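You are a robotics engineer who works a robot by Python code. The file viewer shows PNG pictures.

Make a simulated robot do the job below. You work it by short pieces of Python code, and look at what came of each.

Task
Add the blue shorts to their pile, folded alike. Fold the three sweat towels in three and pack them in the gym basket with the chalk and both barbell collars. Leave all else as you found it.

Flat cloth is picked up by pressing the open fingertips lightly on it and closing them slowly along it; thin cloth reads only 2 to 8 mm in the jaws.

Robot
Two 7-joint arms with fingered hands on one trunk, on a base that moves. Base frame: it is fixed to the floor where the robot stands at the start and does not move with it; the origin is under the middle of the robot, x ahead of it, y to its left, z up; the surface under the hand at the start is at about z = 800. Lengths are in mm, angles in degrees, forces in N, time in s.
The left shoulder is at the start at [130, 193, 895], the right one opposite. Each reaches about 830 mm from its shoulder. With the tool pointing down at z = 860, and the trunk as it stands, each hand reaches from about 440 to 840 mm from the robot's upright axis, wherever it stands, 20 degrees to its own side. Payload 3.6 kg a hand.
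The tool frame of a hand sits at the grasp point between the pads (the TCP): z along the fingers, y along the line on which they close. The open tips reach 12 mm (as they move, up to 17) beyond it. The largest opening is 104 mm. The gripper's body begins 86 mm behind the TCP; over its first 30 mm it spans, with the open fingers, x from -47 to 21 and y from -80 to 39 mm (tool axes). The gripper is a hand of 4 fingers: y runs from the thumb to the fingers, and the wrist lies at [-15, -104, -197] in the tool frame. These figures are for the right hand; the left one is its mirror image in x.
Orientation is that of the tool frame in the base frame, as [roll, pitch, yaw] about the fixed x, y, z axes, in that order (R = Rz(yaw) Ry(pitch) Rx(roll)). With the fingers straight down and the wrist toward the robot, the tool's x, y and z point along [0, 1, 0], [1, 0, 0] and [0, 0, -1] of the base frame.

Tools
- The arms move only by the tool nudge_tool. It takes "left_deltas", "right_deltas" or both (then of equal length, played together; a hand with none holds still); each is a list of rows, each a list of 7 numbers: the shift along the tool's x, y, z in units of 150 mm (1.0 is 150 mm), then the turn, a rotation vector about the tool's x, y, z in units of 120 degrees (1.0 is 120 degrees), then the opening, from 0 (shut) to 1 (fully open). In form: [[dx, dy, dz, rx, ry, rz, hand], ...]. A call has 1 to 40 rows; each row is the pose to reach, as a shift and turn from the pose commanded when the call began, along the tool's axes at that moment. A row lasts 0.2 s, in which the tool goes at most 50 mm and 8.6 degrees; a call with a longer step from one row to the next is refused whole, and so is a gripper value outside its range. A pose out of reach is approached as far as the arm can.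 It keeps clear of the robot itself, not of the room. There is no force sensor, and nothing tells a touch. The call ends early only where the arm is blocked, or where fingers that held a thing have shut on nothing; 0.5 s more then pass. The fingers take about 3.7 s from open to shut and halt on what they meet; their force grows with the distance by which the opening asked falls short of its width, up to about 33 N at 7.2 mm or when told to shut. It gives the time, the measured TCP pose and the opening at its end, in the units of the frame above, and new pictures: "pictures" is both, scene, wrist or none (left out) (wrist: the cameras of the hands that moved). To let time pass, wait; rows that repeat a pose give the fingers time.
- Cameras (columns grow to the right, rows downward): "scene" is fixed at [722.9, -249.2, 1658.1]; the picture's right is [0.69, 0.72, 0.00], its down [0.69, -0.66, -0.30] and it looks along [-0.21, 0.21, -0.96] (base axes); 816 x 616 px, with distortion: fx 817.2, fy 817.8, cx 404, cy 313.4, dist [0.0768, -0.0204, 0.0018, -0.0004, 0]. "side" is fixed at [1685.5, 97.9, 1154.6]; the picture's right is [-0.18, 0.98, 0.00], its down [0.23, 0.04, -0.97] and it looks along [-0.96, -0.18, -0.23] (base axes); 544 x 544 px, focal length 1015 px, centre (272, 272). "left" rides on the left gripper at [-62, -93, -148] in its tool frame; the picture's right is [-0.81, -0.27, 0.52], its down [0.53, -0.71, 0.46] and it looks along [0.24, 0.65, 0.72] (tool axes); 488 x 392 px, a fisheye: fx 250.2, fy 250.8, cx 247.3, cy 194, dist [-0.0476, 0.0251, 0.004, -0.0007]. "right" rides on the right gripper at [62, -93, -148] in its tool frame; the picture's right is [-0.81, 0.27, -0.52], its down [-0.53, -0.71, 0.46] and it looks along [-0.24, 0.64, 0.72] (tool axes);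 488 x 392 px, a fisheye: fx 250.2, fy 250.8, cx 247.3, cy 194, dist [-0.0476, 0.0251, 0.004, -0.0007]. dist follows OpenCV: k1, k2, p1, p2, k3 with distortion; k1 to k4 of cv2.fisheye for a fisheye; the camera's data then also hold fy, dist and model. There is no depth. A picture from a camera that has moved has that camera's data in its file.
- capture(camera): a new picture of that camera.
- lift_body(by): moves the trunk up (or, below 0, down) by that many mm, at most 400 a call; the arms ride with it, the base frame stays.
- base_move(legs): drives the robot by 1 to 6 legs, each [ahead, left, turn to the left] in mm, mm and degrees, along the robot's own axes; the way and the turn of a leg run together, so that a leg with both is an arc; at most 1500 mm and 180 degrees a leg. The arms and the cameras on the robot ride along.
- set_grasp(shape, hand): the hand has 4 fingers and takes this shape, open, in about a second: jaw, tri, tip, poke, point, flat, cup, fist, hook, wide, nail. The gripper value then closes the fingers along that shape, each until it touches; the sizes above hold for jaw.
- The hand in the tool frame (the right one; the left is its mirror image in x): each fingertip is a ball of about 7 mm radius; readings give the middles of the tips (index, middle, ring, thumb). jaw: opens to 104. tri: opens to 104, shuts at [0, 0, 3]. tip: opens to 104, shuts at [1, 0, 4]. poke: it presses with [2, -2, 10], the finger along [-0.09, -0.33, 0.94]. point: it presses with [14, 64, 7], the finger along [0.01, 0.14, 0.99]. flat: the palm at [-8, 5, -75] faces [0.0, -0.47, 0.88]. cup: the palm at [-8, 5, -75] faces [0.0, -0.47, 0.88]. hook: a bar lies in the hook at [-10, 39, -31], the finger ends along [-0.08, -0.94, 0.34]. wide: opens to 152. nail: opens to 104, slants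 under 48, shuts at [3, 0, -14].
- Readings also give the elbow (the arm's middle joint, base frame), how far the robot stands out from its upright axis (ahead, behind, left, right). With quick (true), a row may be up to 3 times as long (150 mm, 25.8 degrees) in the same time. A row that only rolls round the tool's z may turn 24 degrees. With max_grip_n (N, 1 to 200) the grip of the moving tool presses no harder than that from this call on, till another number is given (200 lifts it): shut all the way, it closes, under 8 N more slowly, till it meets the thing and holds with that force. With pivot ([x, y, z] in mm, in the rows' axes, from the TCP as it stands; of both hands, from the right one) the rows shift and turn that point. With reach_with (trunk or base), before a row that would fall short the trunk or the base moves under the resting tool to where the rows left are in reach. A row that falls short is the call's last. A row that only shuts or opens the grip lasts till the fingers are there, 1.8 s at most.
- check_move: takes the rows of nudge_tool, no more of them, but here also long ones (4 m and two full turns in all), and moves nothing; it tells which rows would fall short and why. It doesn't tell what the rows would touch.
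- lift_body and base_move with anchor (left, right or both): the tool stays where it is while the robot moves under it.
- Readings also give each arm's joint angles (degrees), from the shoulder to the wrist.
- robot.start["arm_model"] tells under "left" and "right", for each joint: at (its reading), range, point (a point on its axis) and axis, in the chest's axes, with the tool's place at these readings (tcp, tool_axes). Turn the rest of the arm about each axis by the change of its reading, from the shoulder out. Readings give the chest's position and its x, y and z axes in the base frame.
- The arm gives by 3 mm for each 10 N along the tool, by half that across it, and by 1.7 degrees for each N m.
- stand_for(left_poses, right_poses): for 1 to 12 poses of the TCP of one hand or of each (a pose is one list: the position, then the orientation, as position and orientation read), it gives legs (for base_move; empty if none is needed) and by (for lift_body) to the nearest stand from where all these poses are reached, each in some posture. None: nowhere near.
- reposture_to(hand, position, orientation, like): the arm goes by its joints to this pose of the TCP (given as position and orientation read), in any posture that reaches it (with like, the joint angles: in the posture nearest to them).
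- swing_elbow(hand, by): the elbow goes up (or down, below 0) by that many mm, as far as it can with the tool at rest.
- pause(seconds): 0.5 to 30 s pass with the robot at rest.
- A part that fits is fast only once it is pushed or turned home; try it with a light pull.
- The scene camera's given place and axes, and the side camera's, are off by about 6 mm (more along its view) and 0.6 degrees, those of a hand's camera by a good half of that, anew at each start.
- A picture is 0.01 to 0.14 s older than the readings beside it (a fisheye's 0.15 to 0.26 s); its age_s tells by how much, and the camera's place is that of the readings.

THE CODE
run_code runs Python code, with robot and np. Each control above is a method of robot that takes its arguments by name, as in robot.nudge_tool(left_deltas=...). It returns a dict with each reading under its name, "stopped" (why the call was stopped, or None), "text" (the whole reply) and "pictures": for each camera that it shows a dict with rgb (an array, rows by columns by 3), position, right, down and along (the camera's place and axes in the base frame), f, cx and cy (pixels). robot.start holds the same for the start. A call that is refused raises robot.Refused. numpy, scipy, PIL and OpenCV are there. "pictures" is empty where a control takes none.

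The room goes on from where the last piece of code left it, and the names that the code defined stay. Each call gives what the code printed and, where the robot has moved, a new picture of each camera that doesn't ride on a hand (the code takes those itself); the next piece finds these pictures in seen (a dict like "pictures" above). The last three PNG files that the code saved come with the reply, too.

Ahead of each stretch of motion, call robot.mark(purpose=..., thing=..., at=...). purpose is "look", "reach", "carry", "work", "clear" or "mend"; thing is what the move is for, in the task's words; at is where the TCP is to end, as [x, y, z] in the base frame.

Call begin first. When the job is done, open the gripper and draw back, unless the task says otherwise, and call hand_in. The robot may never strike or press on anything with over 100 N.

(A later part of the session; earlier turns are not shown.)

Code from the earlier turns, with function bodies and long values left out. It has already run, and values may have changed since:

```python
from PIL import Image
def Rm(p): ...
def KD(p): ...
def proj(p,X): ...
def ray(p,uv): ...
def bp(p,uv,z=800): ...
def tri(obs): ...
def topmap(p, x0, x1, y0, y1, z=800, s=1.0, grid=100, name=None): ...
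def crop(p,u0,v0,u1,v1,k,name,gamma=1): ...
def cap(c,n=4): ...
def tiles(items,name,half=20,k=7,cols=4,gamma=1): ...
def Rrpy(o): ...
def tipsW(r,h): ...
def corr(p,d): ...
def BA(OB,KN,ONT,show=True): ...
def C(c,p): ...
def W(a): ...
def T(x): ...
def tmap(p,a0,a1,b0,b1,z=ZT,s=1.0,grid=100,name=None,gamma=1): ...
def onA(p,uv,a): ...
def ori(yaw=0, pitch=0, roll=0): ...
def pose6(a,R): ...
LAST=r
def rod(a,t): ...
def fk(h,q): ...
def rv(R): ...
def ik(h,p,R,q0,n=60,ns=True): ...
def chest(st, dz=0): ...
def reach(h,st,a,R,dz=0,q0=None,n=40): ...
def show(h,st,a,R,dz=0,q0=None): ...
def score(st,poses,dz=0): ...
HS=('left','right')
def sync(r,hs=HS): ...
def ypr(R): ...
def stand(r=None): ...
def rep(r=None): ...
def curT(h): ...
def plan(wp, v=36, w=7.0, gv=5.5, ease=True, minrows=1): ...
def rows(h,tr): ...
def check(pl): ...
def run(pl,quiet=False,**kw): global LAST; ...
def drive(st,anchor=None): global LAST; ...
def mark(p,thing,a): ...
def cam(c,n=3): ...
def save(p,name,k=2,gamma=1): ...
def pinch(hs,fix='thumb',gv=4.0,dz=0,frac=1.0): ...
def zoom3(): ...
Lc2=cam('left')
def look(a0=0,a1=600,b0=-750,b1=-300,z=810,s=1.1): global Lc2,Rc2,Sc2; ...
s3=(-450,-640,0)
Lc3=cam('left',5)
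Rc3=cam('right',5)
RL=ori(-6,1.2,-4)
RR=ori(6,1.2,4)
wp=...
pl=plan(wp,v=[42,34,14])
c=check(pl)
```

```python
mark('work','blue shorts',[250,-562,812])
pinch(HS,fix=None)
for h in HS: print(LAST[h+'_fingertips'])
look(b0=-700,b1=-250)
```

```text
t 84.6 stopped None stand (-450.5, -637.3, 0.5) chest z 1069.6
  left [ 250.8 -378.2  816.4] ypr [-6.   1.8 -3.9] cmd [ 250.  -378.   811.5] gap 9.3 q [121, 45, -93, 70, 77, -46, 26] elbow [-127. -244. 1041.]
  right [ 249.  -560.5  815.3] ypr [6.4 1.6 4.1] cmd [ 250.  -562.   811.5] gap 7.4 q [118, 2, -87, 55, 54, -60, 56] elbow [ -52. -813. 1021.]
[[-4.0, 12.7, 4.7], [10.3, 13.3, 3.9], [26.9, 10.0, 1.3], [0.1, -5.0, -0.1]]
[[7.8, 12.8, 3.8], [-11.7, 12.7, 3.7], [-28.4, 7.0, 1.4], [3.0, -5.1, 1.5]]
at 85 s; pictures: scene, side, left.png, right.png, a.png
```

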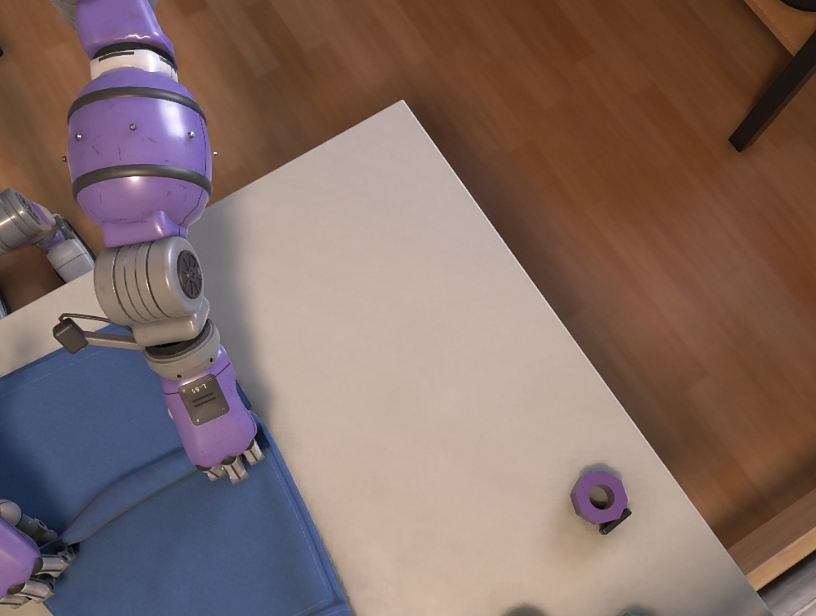

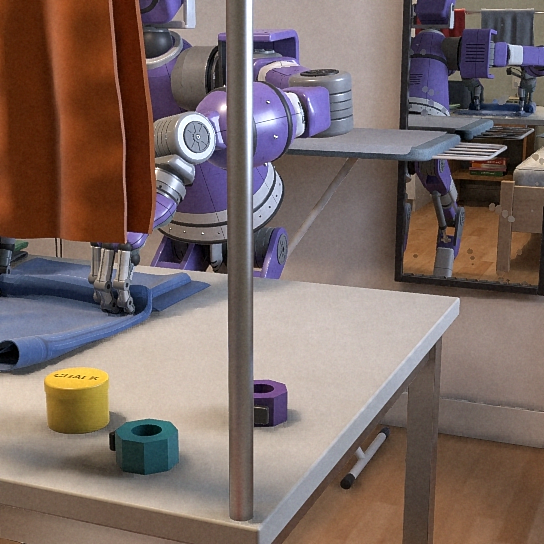

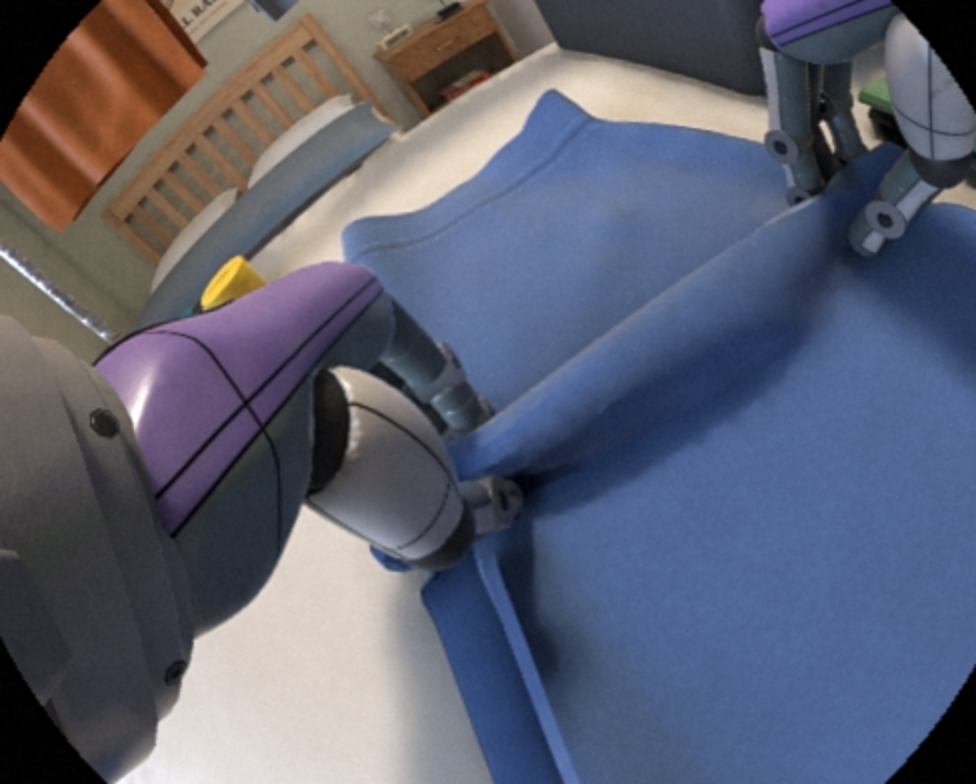

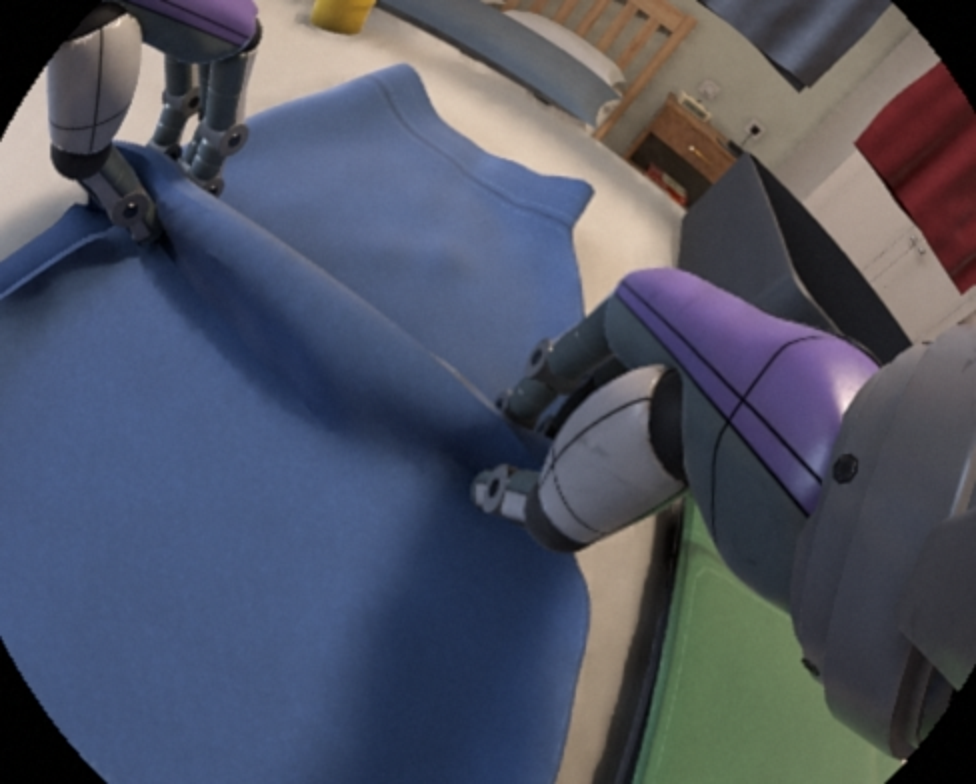

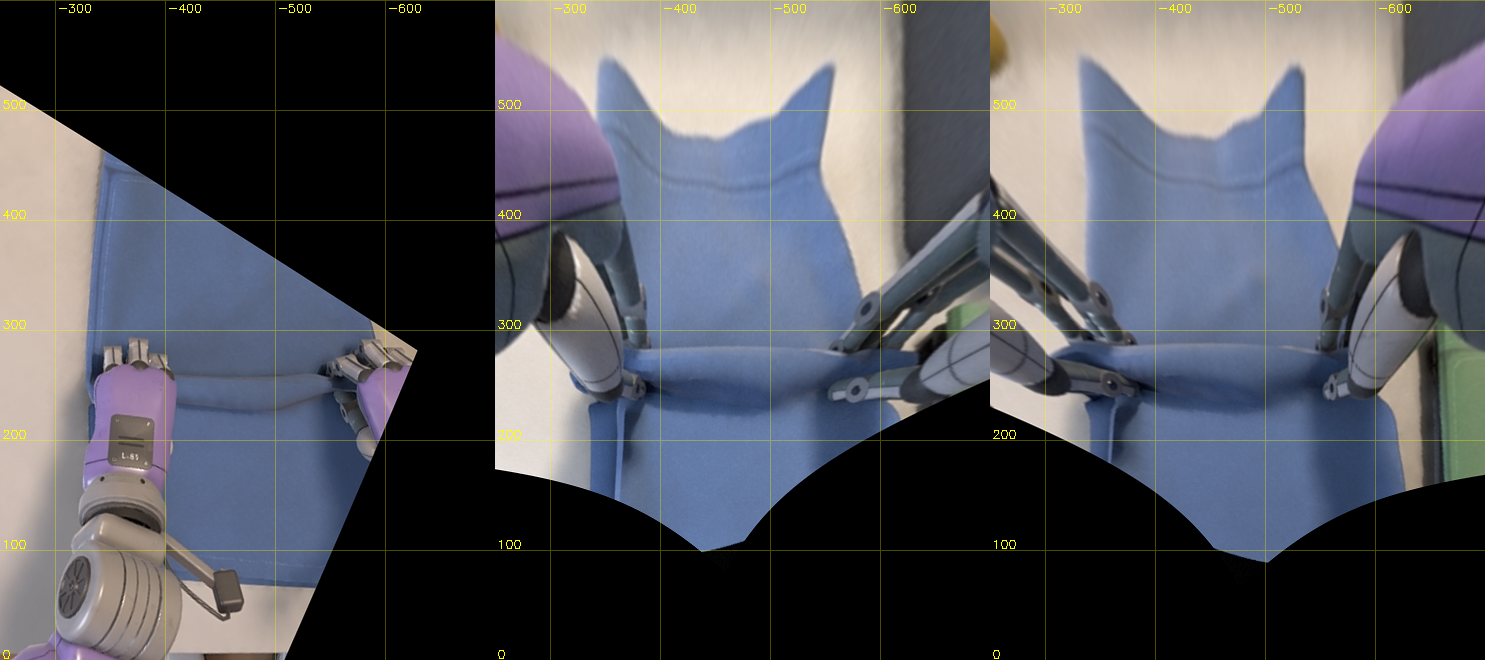

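```python
mark('carry','blue shorts',[67,-885,850])
wp={'left':[([256,-377,900],None,0),([275,-378,1010],None,0),([290,-385,1100],ori(-6,5,-4),0)],
    'right':[([256,-563,900],None,0),([275,-564,1010],None,0),([290,-571,1100],ori(6,5,4),0)]}
pl=plan(wp,v=[20,28,28]); c=check(pl)
if 'every row' in c['text']:
    run(pl)
    for h in HS: save(cam(h),h+'.png')
```

```text
rows 14 right hand would fall short: row 11, 12, 13, 14 (row 11: the arm is stretched; short by 9.0 mm and 0.0 degrees; no clear posture reaches the last pose from here; it does with the base 100.0 mm ahead and 0.0 to the left; it does with the tool turned by [19.0, -23.0, 0.0] degrees about the base axes; with reach_with the robot looks for a place from which the rows are in reach)
left fingertips at the last pose, as now bent (base frame): [[564.0, -338.0, 1097.0], [569.0, -325.0, 1096.0], [570.0, -307.0, 1098.0], [548.0, -330.0, 1100.0]]
right fingertips at the last pose, as now bent (base frame): [[528.0, -506.0, 1098.0], [525.0, -525.0, 1096.0], [520.0, -540.0, 1098.0], [510.0, -509.0, 1099.0]]
at 85 s; pictures: scene, side
```

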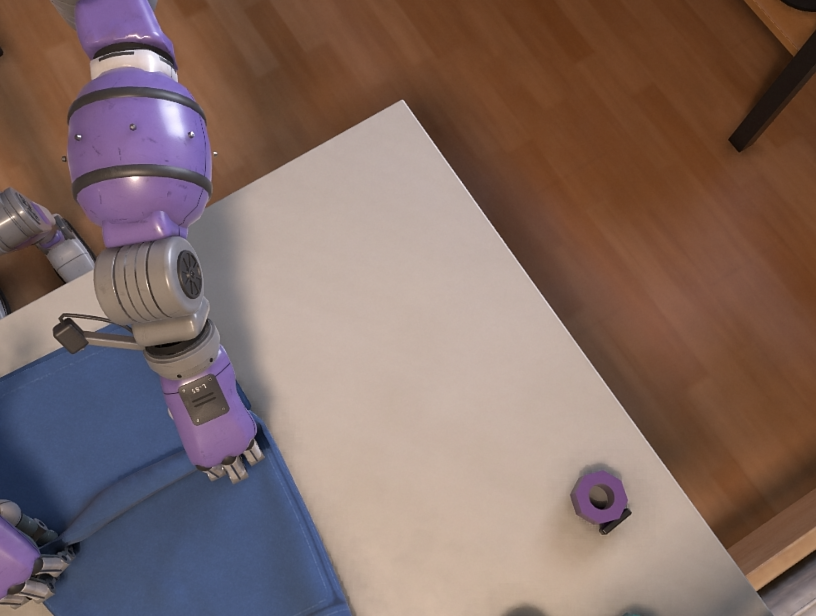

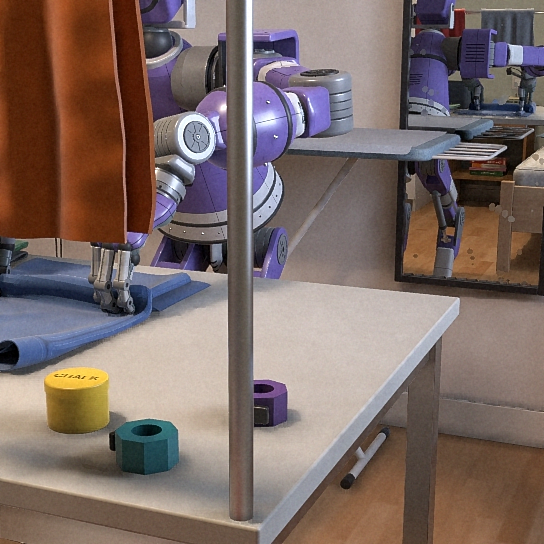

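```python
wp={'left':[([250,-377,900],ori(-6,4,-4),0),([250,-378,1010],ori(-6,10,-4),0),([255,-400,1105],ori(-6,16,-4),0)],
    'right':[([250,-563,900],ori(6,4,4),0),([250,-564,1010],ori(6,10,4),0),([255,-586,1105],ori(6,16,4),0)]}
pl=plan(wp,v=[20,28,28]); c=check(pl)
if 'every row' in c['text']:
    run(pl)
    for h in HS: save(cam(h),h+'.png')
```

```text
rows 14 every row is in reach
left fingertips at the last pose, as now bent (base frame): [[527.0, -346.0, 1105.0], [532.0, -333.0, 1104.0], [533.0, -314.0, 1105.0], [511.0, -337.0, 1104.0]]
right fingertips at the last pose, as now bent (base frame): [[491.0, -513.0, 1105.0], [488.0, -533.0, 1104.0], [482.0, -547.0, 1104.0], [473.0, -516.0, 1103.0]]
t 88.5 stopped None stand (-450.5, -637.3, 0.5) chest z 1067.5
  left [ 255.2 -400.2 1104.7] ypr [-6.1 15.9 -4. ] cmd [ 255. -400. 1105.] gap 6.7 q [147, 44, -86, 72, 81, -63, 27] elbow [-139. -251. 1149.]
  right [ 254.8 -585.5 1104.6] ypr [ 6.  15.6  3.9] cmd [ 255. -586. 1105.] gap 6.7 q [143, 6, -79, 59, 61, -73, 51] elbow [ -67. -836. 1160.]
at 92 s; pictures: scene, side, left.png, right.png
```

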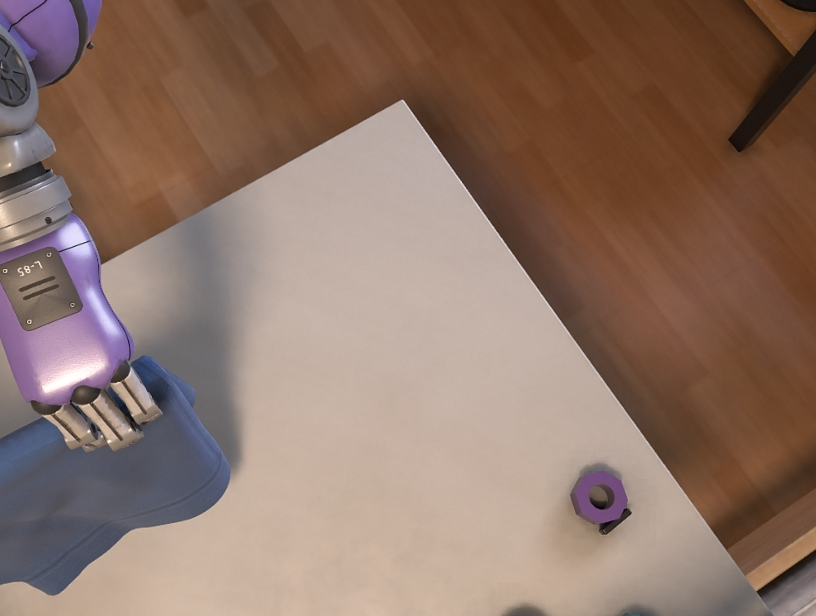

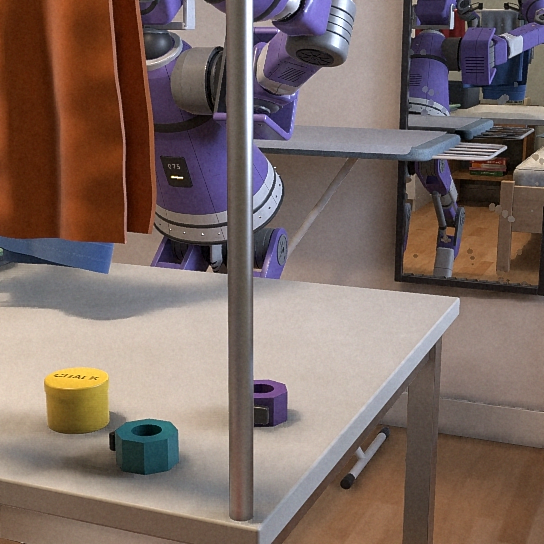

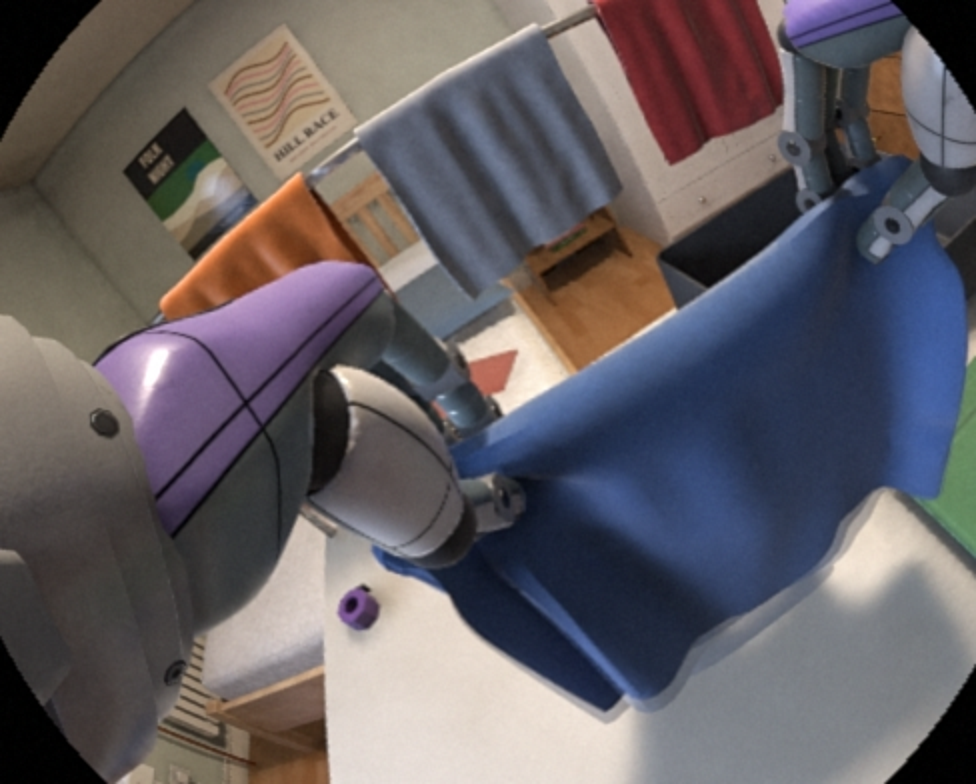

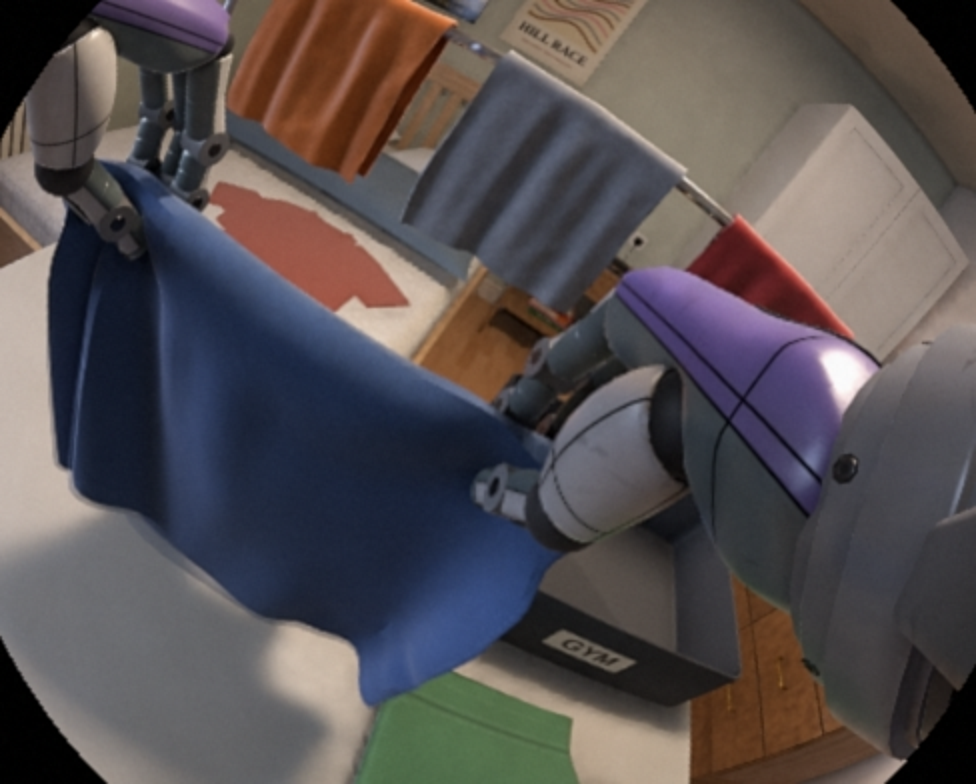

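```python
Sc=cam('scene',1);Dc=cam('side',1);Lc4=cam('left',1);Rc4=cam('right',1)
print(T(tri([(Sc,(229,478)),(Dc,(108,273))])[0]),tri([(Sc,(229,478)),(Dc,(108,273))])[1])
for z in(845,860): print(z,T(bp(Sc,[(229,478),(130,531),(55,595)],z)).tolist())
print('hem L',T(tri([(Lc4,(322,350)),(Rc4,(37,243))])[0]),'hem R',T(tri([(Lc4,(467,249)),(Rc4,(185,352))])[0]), tri([(Lc4,(467,249)),(Rc4,(185,352))])[1])
save(Lc4,'left.png');save(Rc4,'right.png');crop(Dc,0,200,200,340,5,'c.png')
```

```text
[ 290.6 -371.6  861.4] [7.7, 7.7]
845 [[291.5, -380.2, 845.0], [285.1, -482.9, 845.0], [299.7, -565.6, 845.0]]
860 [[294.3, -378.2, 860.0], [288.0, -479.1, 860.0], [302.3, -560.2, 860.0]]
hem L [ 212.5 -389.9  936.3] hem R [ 219.1 -620.7  898.3] [1.4, 1.4]
at 92 s; pictures: left.png, right.png, c.png
```

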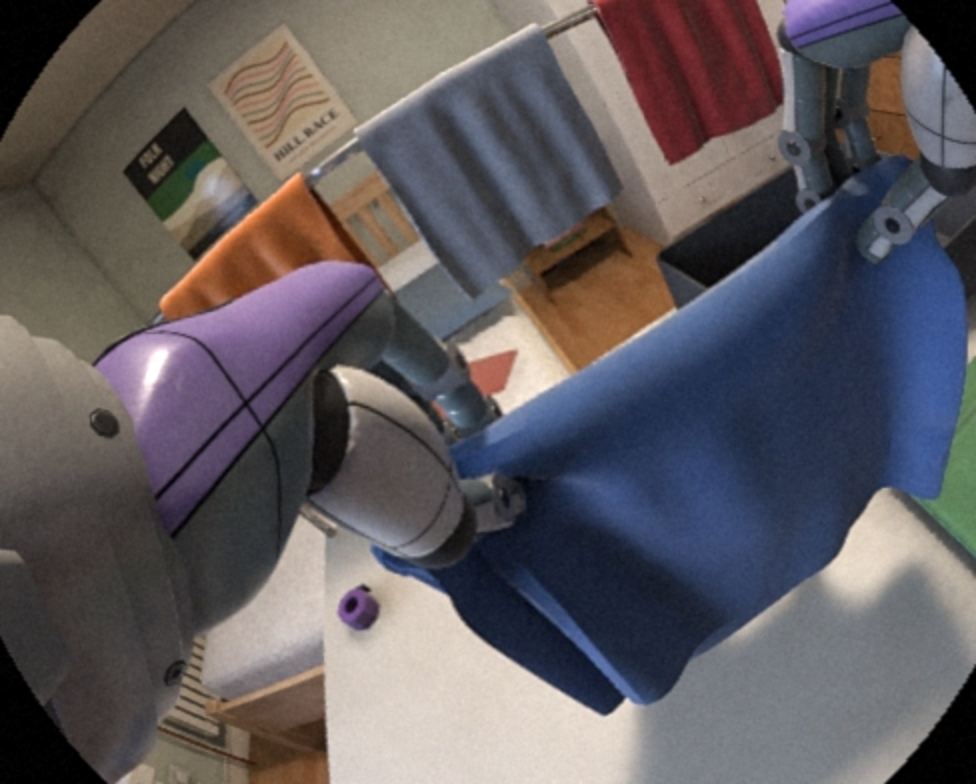

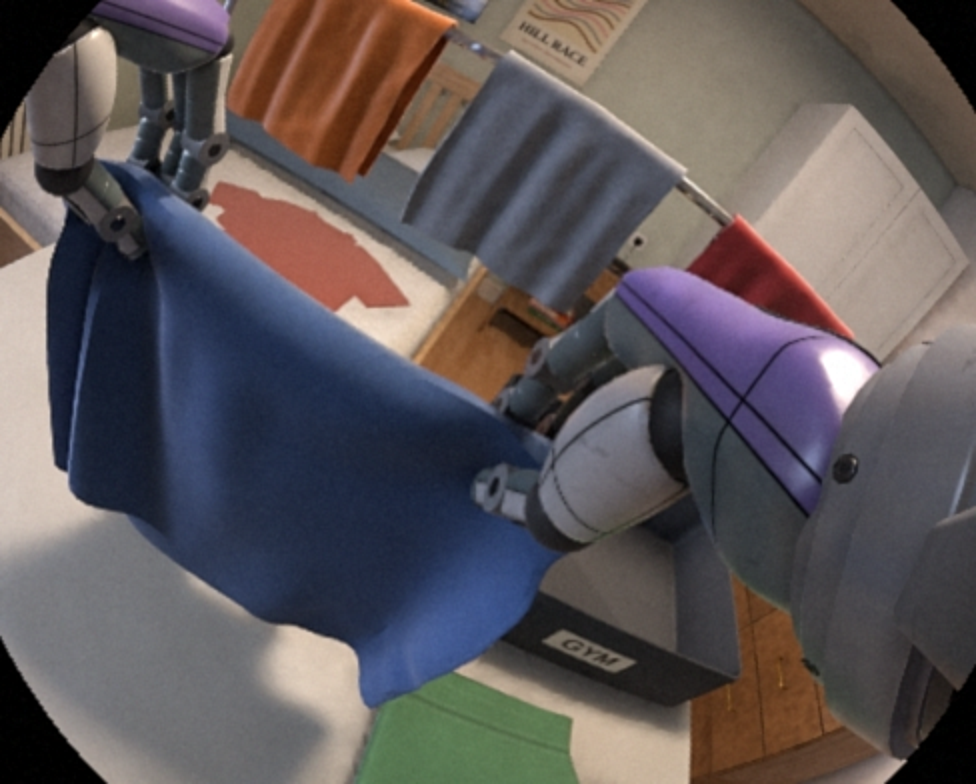

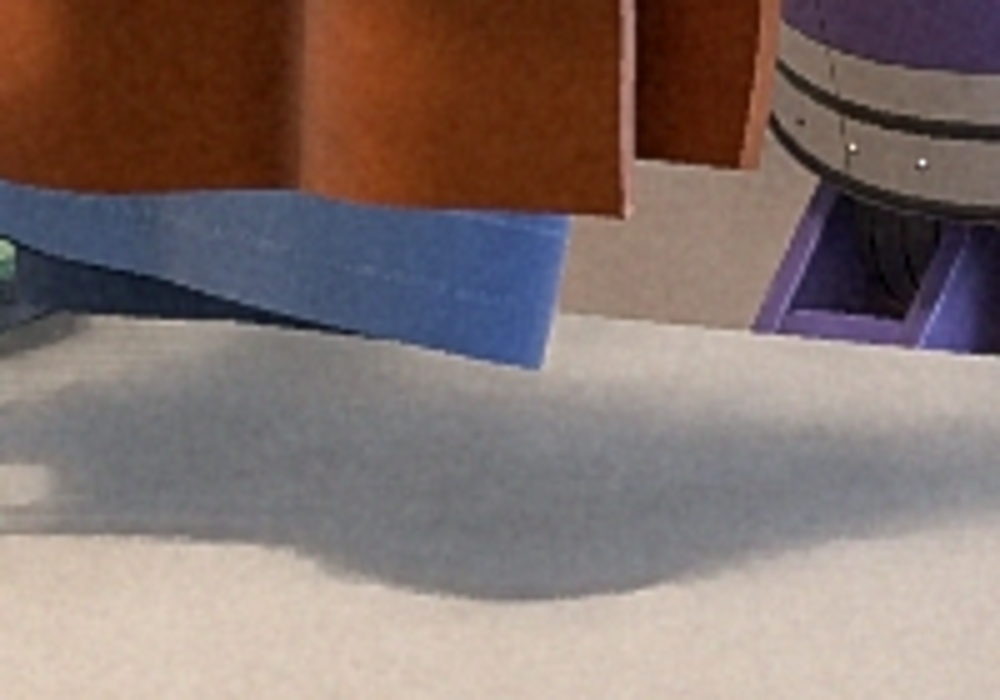

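```python
def both(a,bc,z,p,half=93,rot=0,g=0,yw=6,ro=4):
    d=np.array([-np.sin(np.radians(rot)),np.cos(np.radians(rot)),0])*half; c=np.array([a,bc,z],float)
    return (c+d,ori(-yw+rot,p,-ro),g),(c-d,ori(yw+rot,p,ro),g)
def WP(L): return {'left':[x[0] for x in L],'right':[x[1] for x in L]}
L=[both(290,-650,1105,22,rot=1),both(322,-790,1092,28,rot=2),both(312,-793,1062,28,rot=2),both(280,-793,1020,28,rot=2),both(180,-793,935,27,rot=2),both(105,-793,878,26,rot=2),both(68,-793,851,25,rot=2)]
pl=plan(WP(L),v=[30,30,16,18,20,20,16]); c=check(pl)
```

```text
rows 31 every row is in reach
left fingertips at the last pose, as now bent (base frame): [[280.0, -602.0, 854.0], [283.0, -584.0, 852.0], [283.0, -567.0, 852.0], [263.0, -592.0, 848.0]]
right fingertips at the last pose, as now bent (base frame): [[249.0, -769.0, 854.0], [247.0, -788.0, 852.0], [240.0, -803.0, 852.0], [231.0, -772.0, 849.0]]
at 92 s; pictures: scene, side
```

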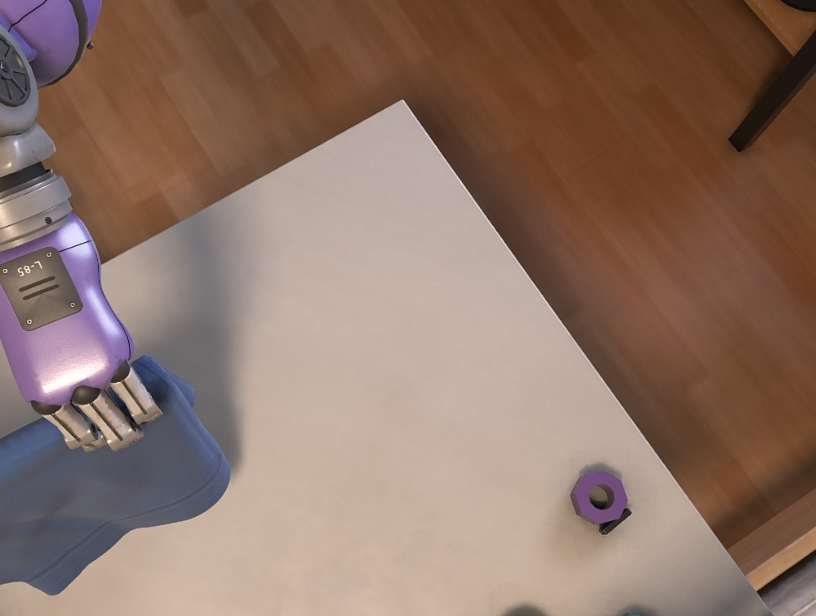

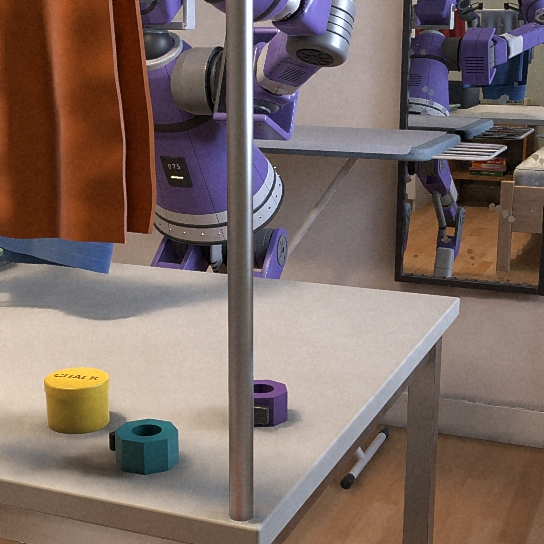

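```python
L=[both(285,-650,1105,22,rot=1),both(310,-793,1092,27,rot=2)]
run(plan(WP(L),v=[30,26]))
Lc4=cam('left',2);Rc4=cam('right',2);Lc4=cam('left',1);Rc4=cam('right',1)
save(Lc4,'left.png');save(Rc4,'right.png');crop(cam('side',4),400,0,544,140,6,'c.png',.8)
```

```text
t 95.0 stopped None stand (-450.5, -637.3, 0.5) chest z 1069.3
  left [ 306.8 -700.4 1091.5] ypr [-4.2 26.7 -3.9] cmd [ 306.8 -700.1 1092. ] gap 6.2 q [144, 3, -91, 54, 56, -58, 61] elbow [ -69. -459. 1159.]
  right [ 313.4 -885.4 1091.8] ypr [ 8.1 26.8  3.9] cmd [ 313.2 -885.9 1092. ] gap 5.4 q [133, 42, -72, 66, 69, -52, 21] elbow [ -115. -1018.  1104.]
at 96 s; pictures: scene, side, left.png, right.png, c.png
```

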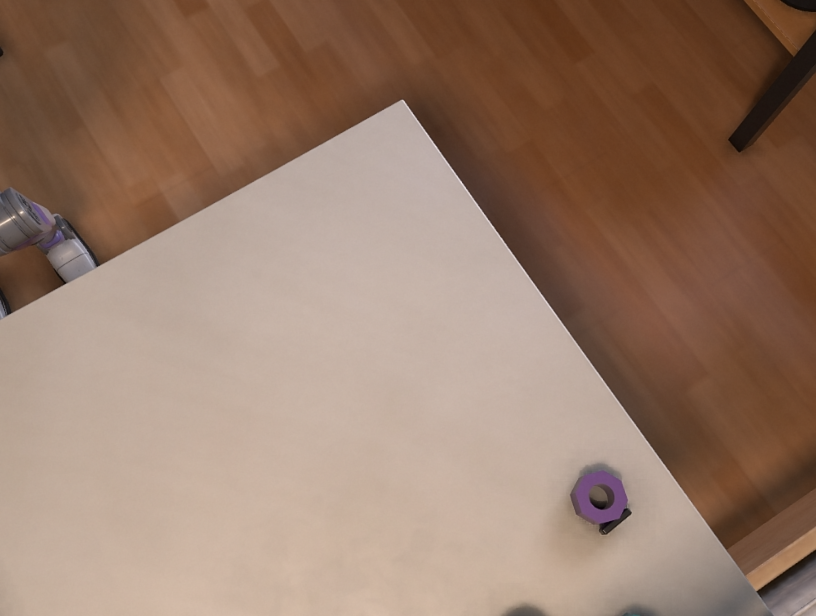

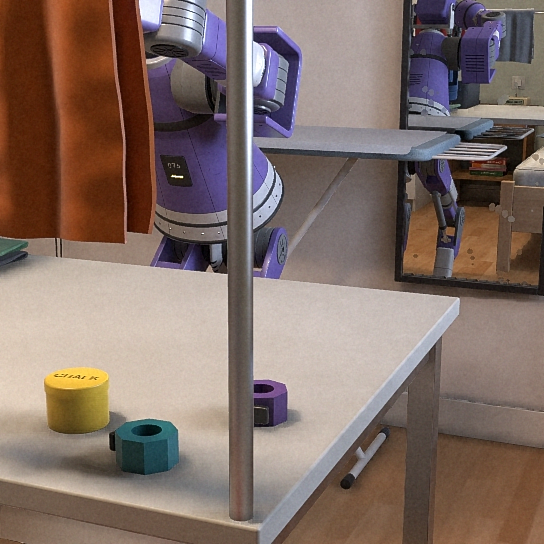

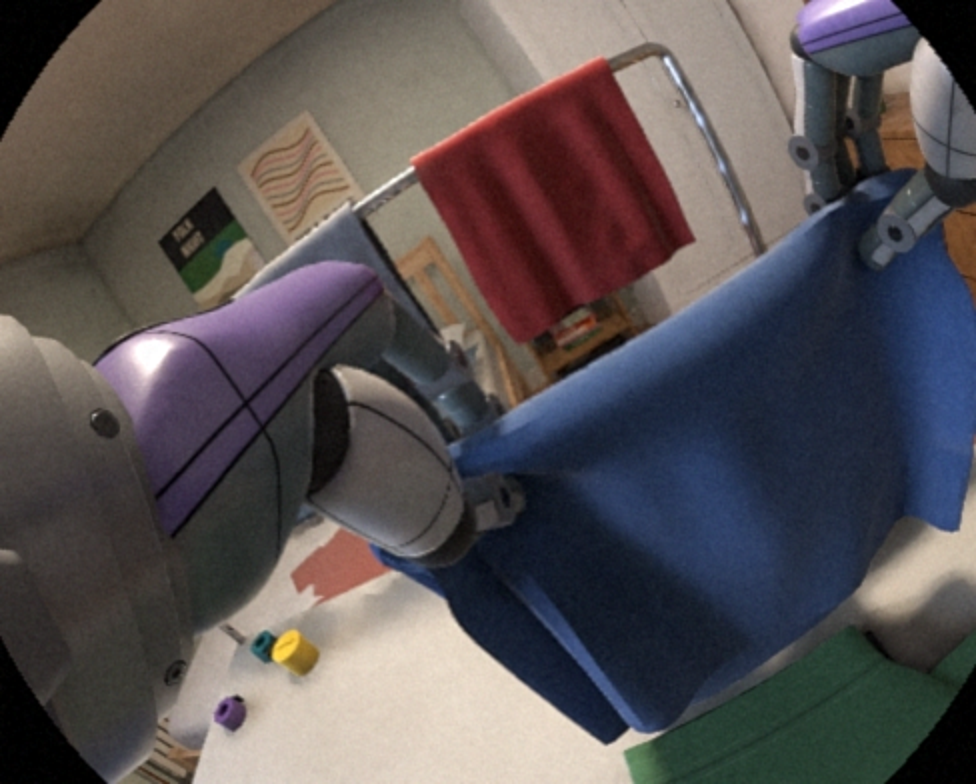

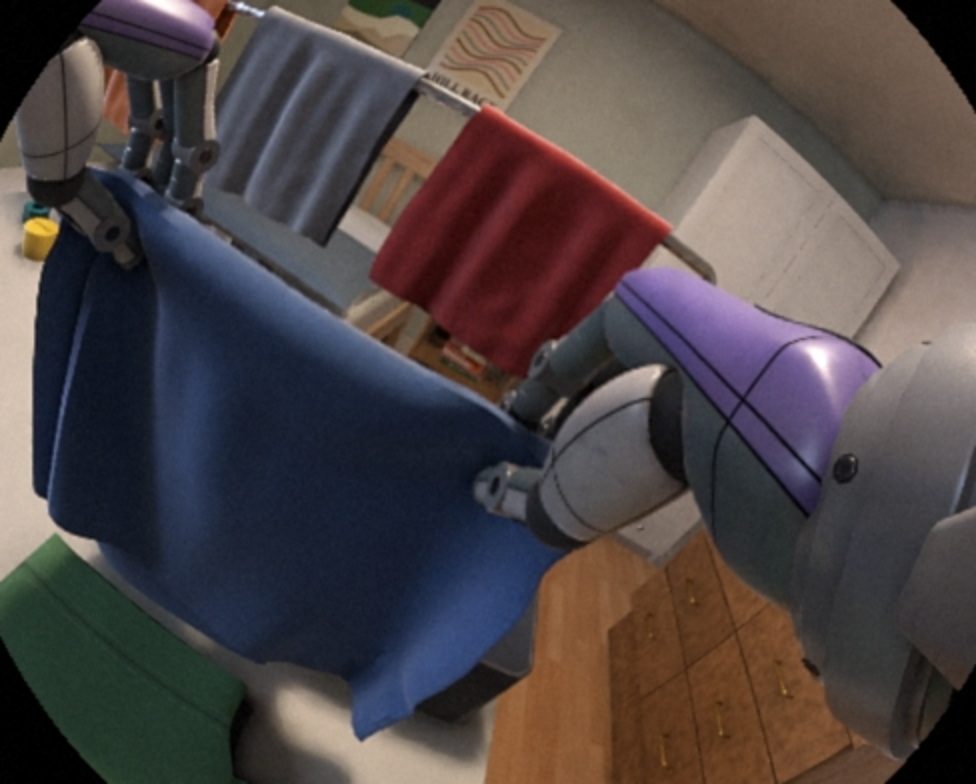

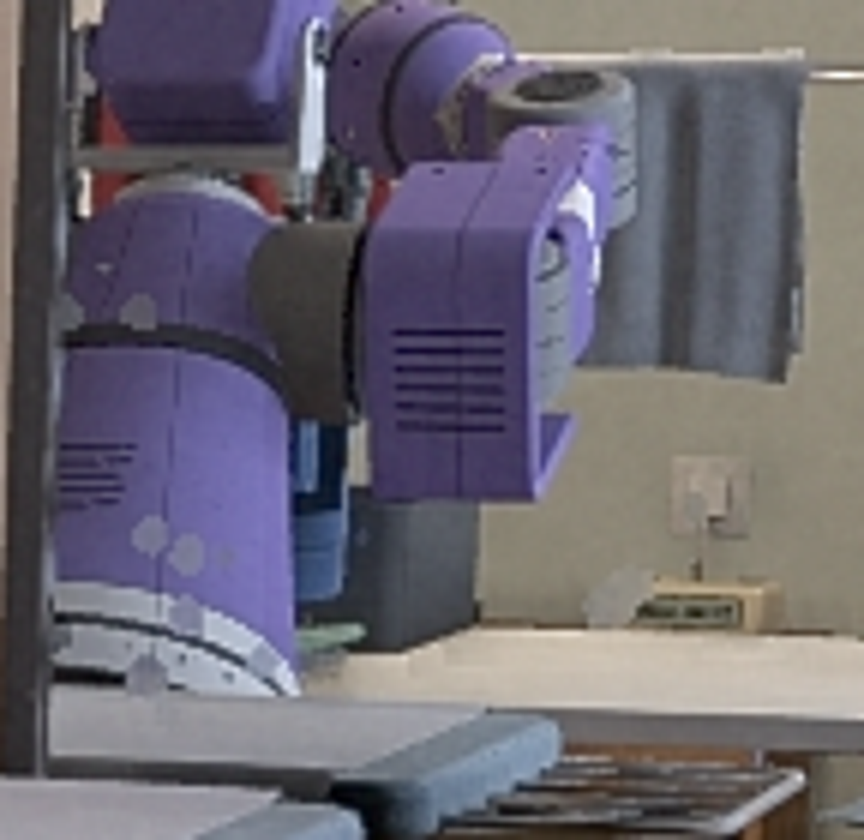

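```python
L=[both(298,-792,1062,27,rot=2),both(270,-792,1022,27,rot=2),both(178,-792,938,27,rot=2),both(104,-792,880,26,rot=2),both(68,-792,852,25,rot=2)]
run(plan(WP(L),v=[18,20,22,22,16]))
Lc4=cam('left',2);Rc4=cam('right',2)
save(Lc4,'left.png');save(Rc4,'right.png')
Image.fromarray(np.vstack([tmap(p,-20,420,-1080,-550,z=835,s=1.4,gamma=.8) for p in (Lc4,Rc4)])).save('a.png')
```

```text
t 99.7 stopped None stand (-450.5, -637.3, 0.5) chest z 1065.6
  left [  65.6 -698.8  852.6] ypr [-4.1 25.5 -4.1] cmd [  64.8 -699.1  852. ] gap 6.2 q [129, 15, -108, 123, 24, -92, 114] elbow [ -57. -390. 1067.]
  right [  71.3 -884.2  853.8] ypr [ 8.2 25.1  3.8] cmd [  71.2 -884.9  852. ] gap 5.4 q [98, 84, -77, 134, 21, -44, 75] elbow [ -301. -1138.  1032.]
at 100 s; pictures: scene, side, left.png, right.png, a.png
```

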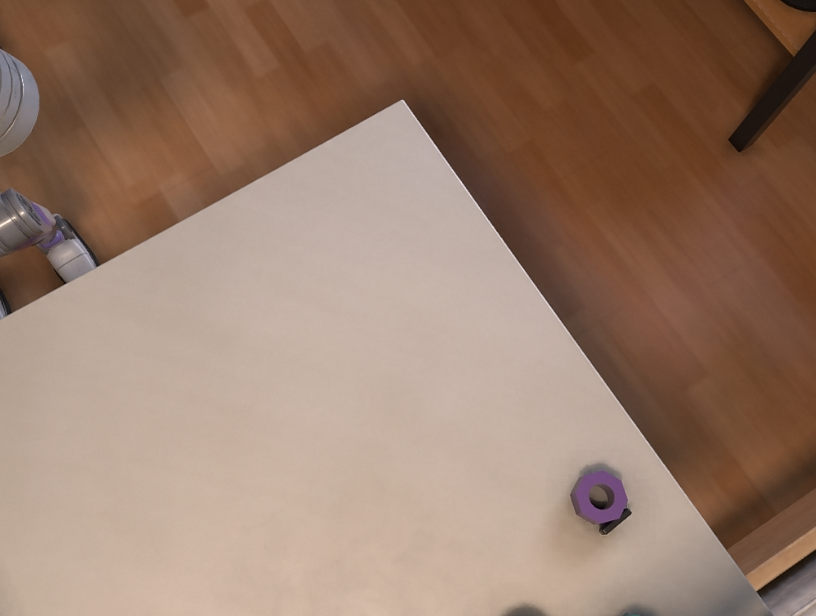

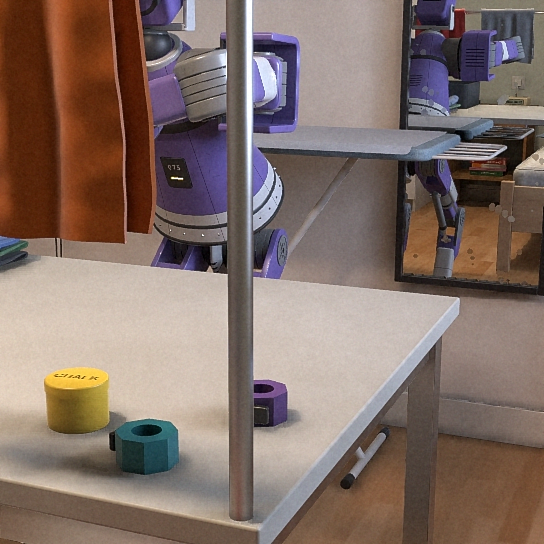

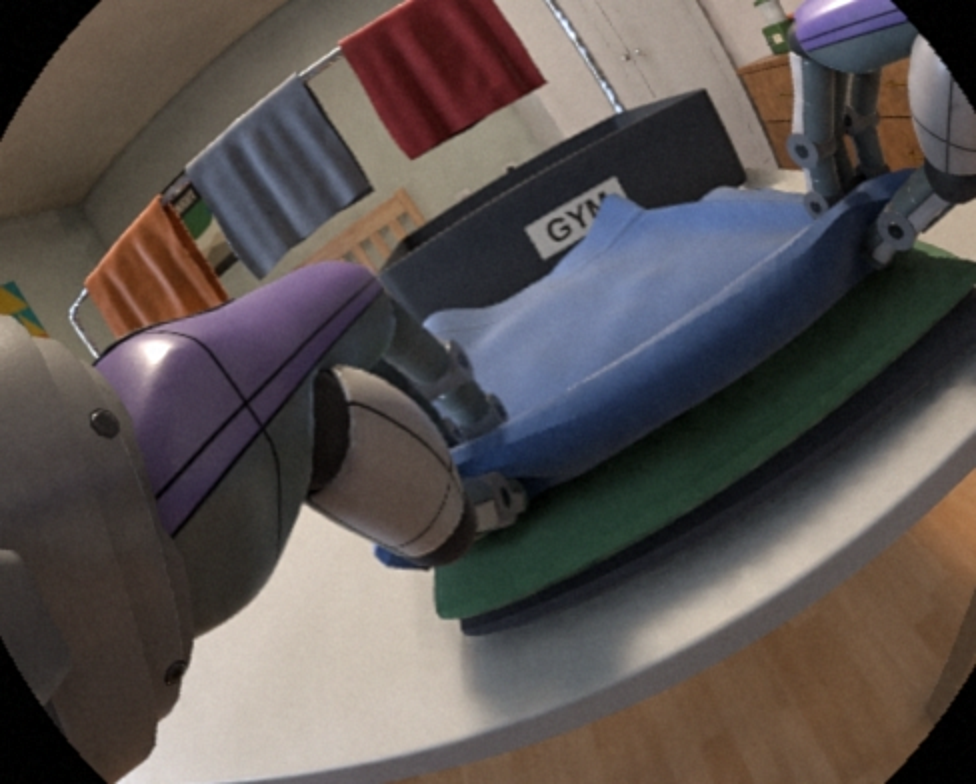

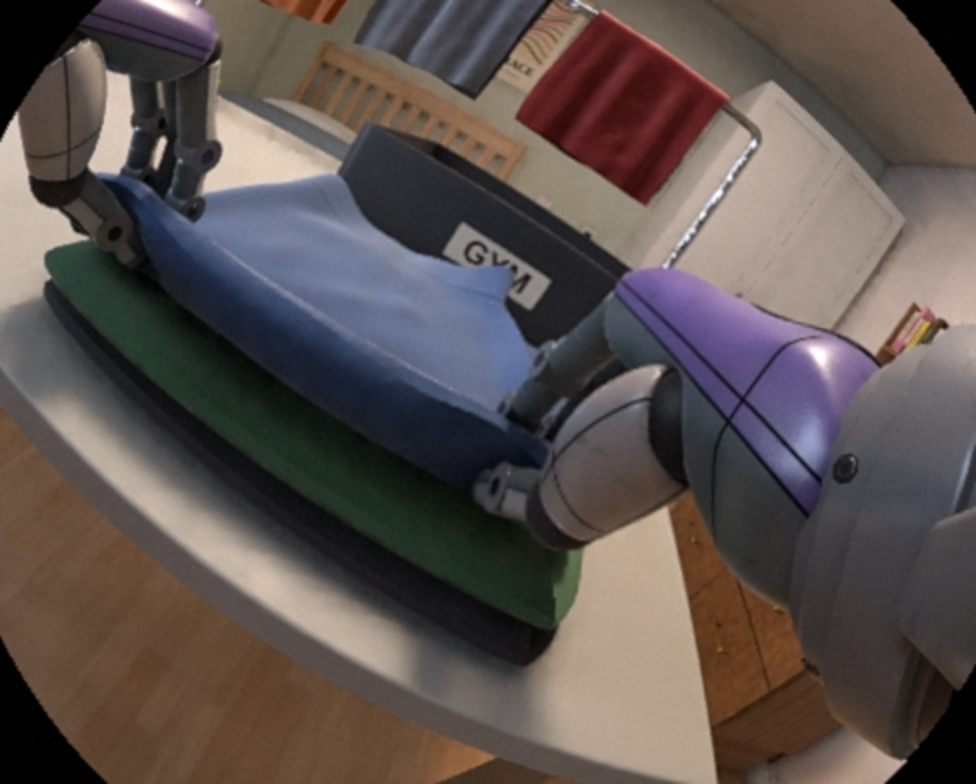

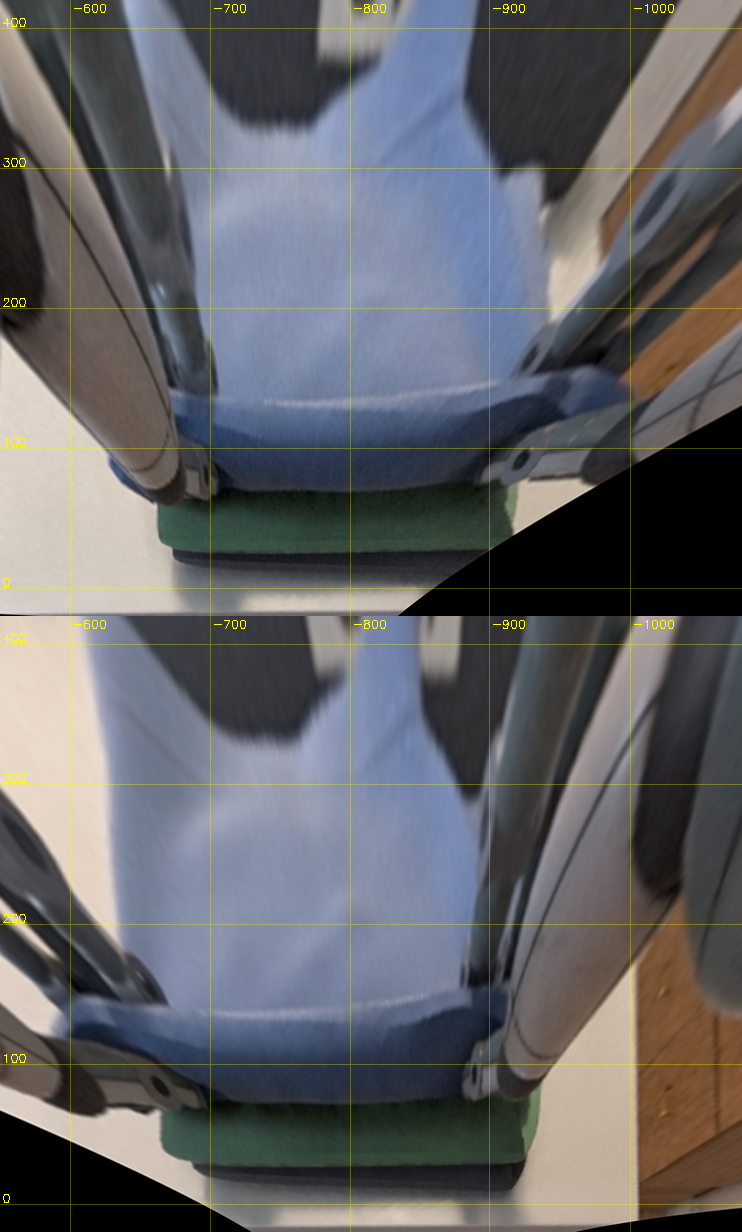

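```python
mark('clear','blue shorts',[110,-880,1000])
L=[both(62,-792,860,24,rot=2,g=30),both(56,-792,874,18,rot=2,g=66),both(80,-785,940,10,rot=2,g=80,half=100),both(150,-760,1010,5,rot=0,g=80,half=110)]
pl=plan(WP(L),v=[18,20,32,38]); c=check(pl)
if 'every row' in c['text']:
    run(pl)
    Lc4=cam('left',3);Rc4=cam('right',3)
    save(Lc4,'left.png');save(Rc4,'right.png')
    Image.fromarray(np.vstack([tmap(p,-20,420,-1080,-550,z=840,s=1.4,gamma=.8) for p in (Lc4,Rc4)])).save('a.png')
```

```text
rows 19 every row is in reach
left fingertips at the last pose, as now bent (base frame): [[373.0, -572.0, 1007.0], [378.0, -554.0, 1006.0], [379.0, -537.0, 1007.0], [356.0, -561.0, 1009.0]]
right fingertips at the last pose, as now bent (base frame): [[331.0, -772.0, 1007.0], [327.0, -790.0, 1006.0], [320.0, -805.0, 1008.0], [312.0, -773.0, 1009.0]]
t 104.1 stopped None stand (-450.5, -637.3, 0.5) chest z 1066.9
  left [ 149.8 -649.5 1010.7] ypr [-6.  5. -4.] cmd [ 150. -650. 1010.] gap 80.3 q [143, 23, -87, 94, 70, -78, 69] elbow [ -82. -348. 1147.]
  right [ 149.3 -869.  1010.9] ypr [6.2 4.9 4.1] cmd [ 150. -870. 1010.] gap 79.0 q [128, 57, -68, 101, 74, -79, 39] elbow [ -171. -1078.  1076.]
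at 104 s; pictures: scene, side, left.png, right.png, a.png
```

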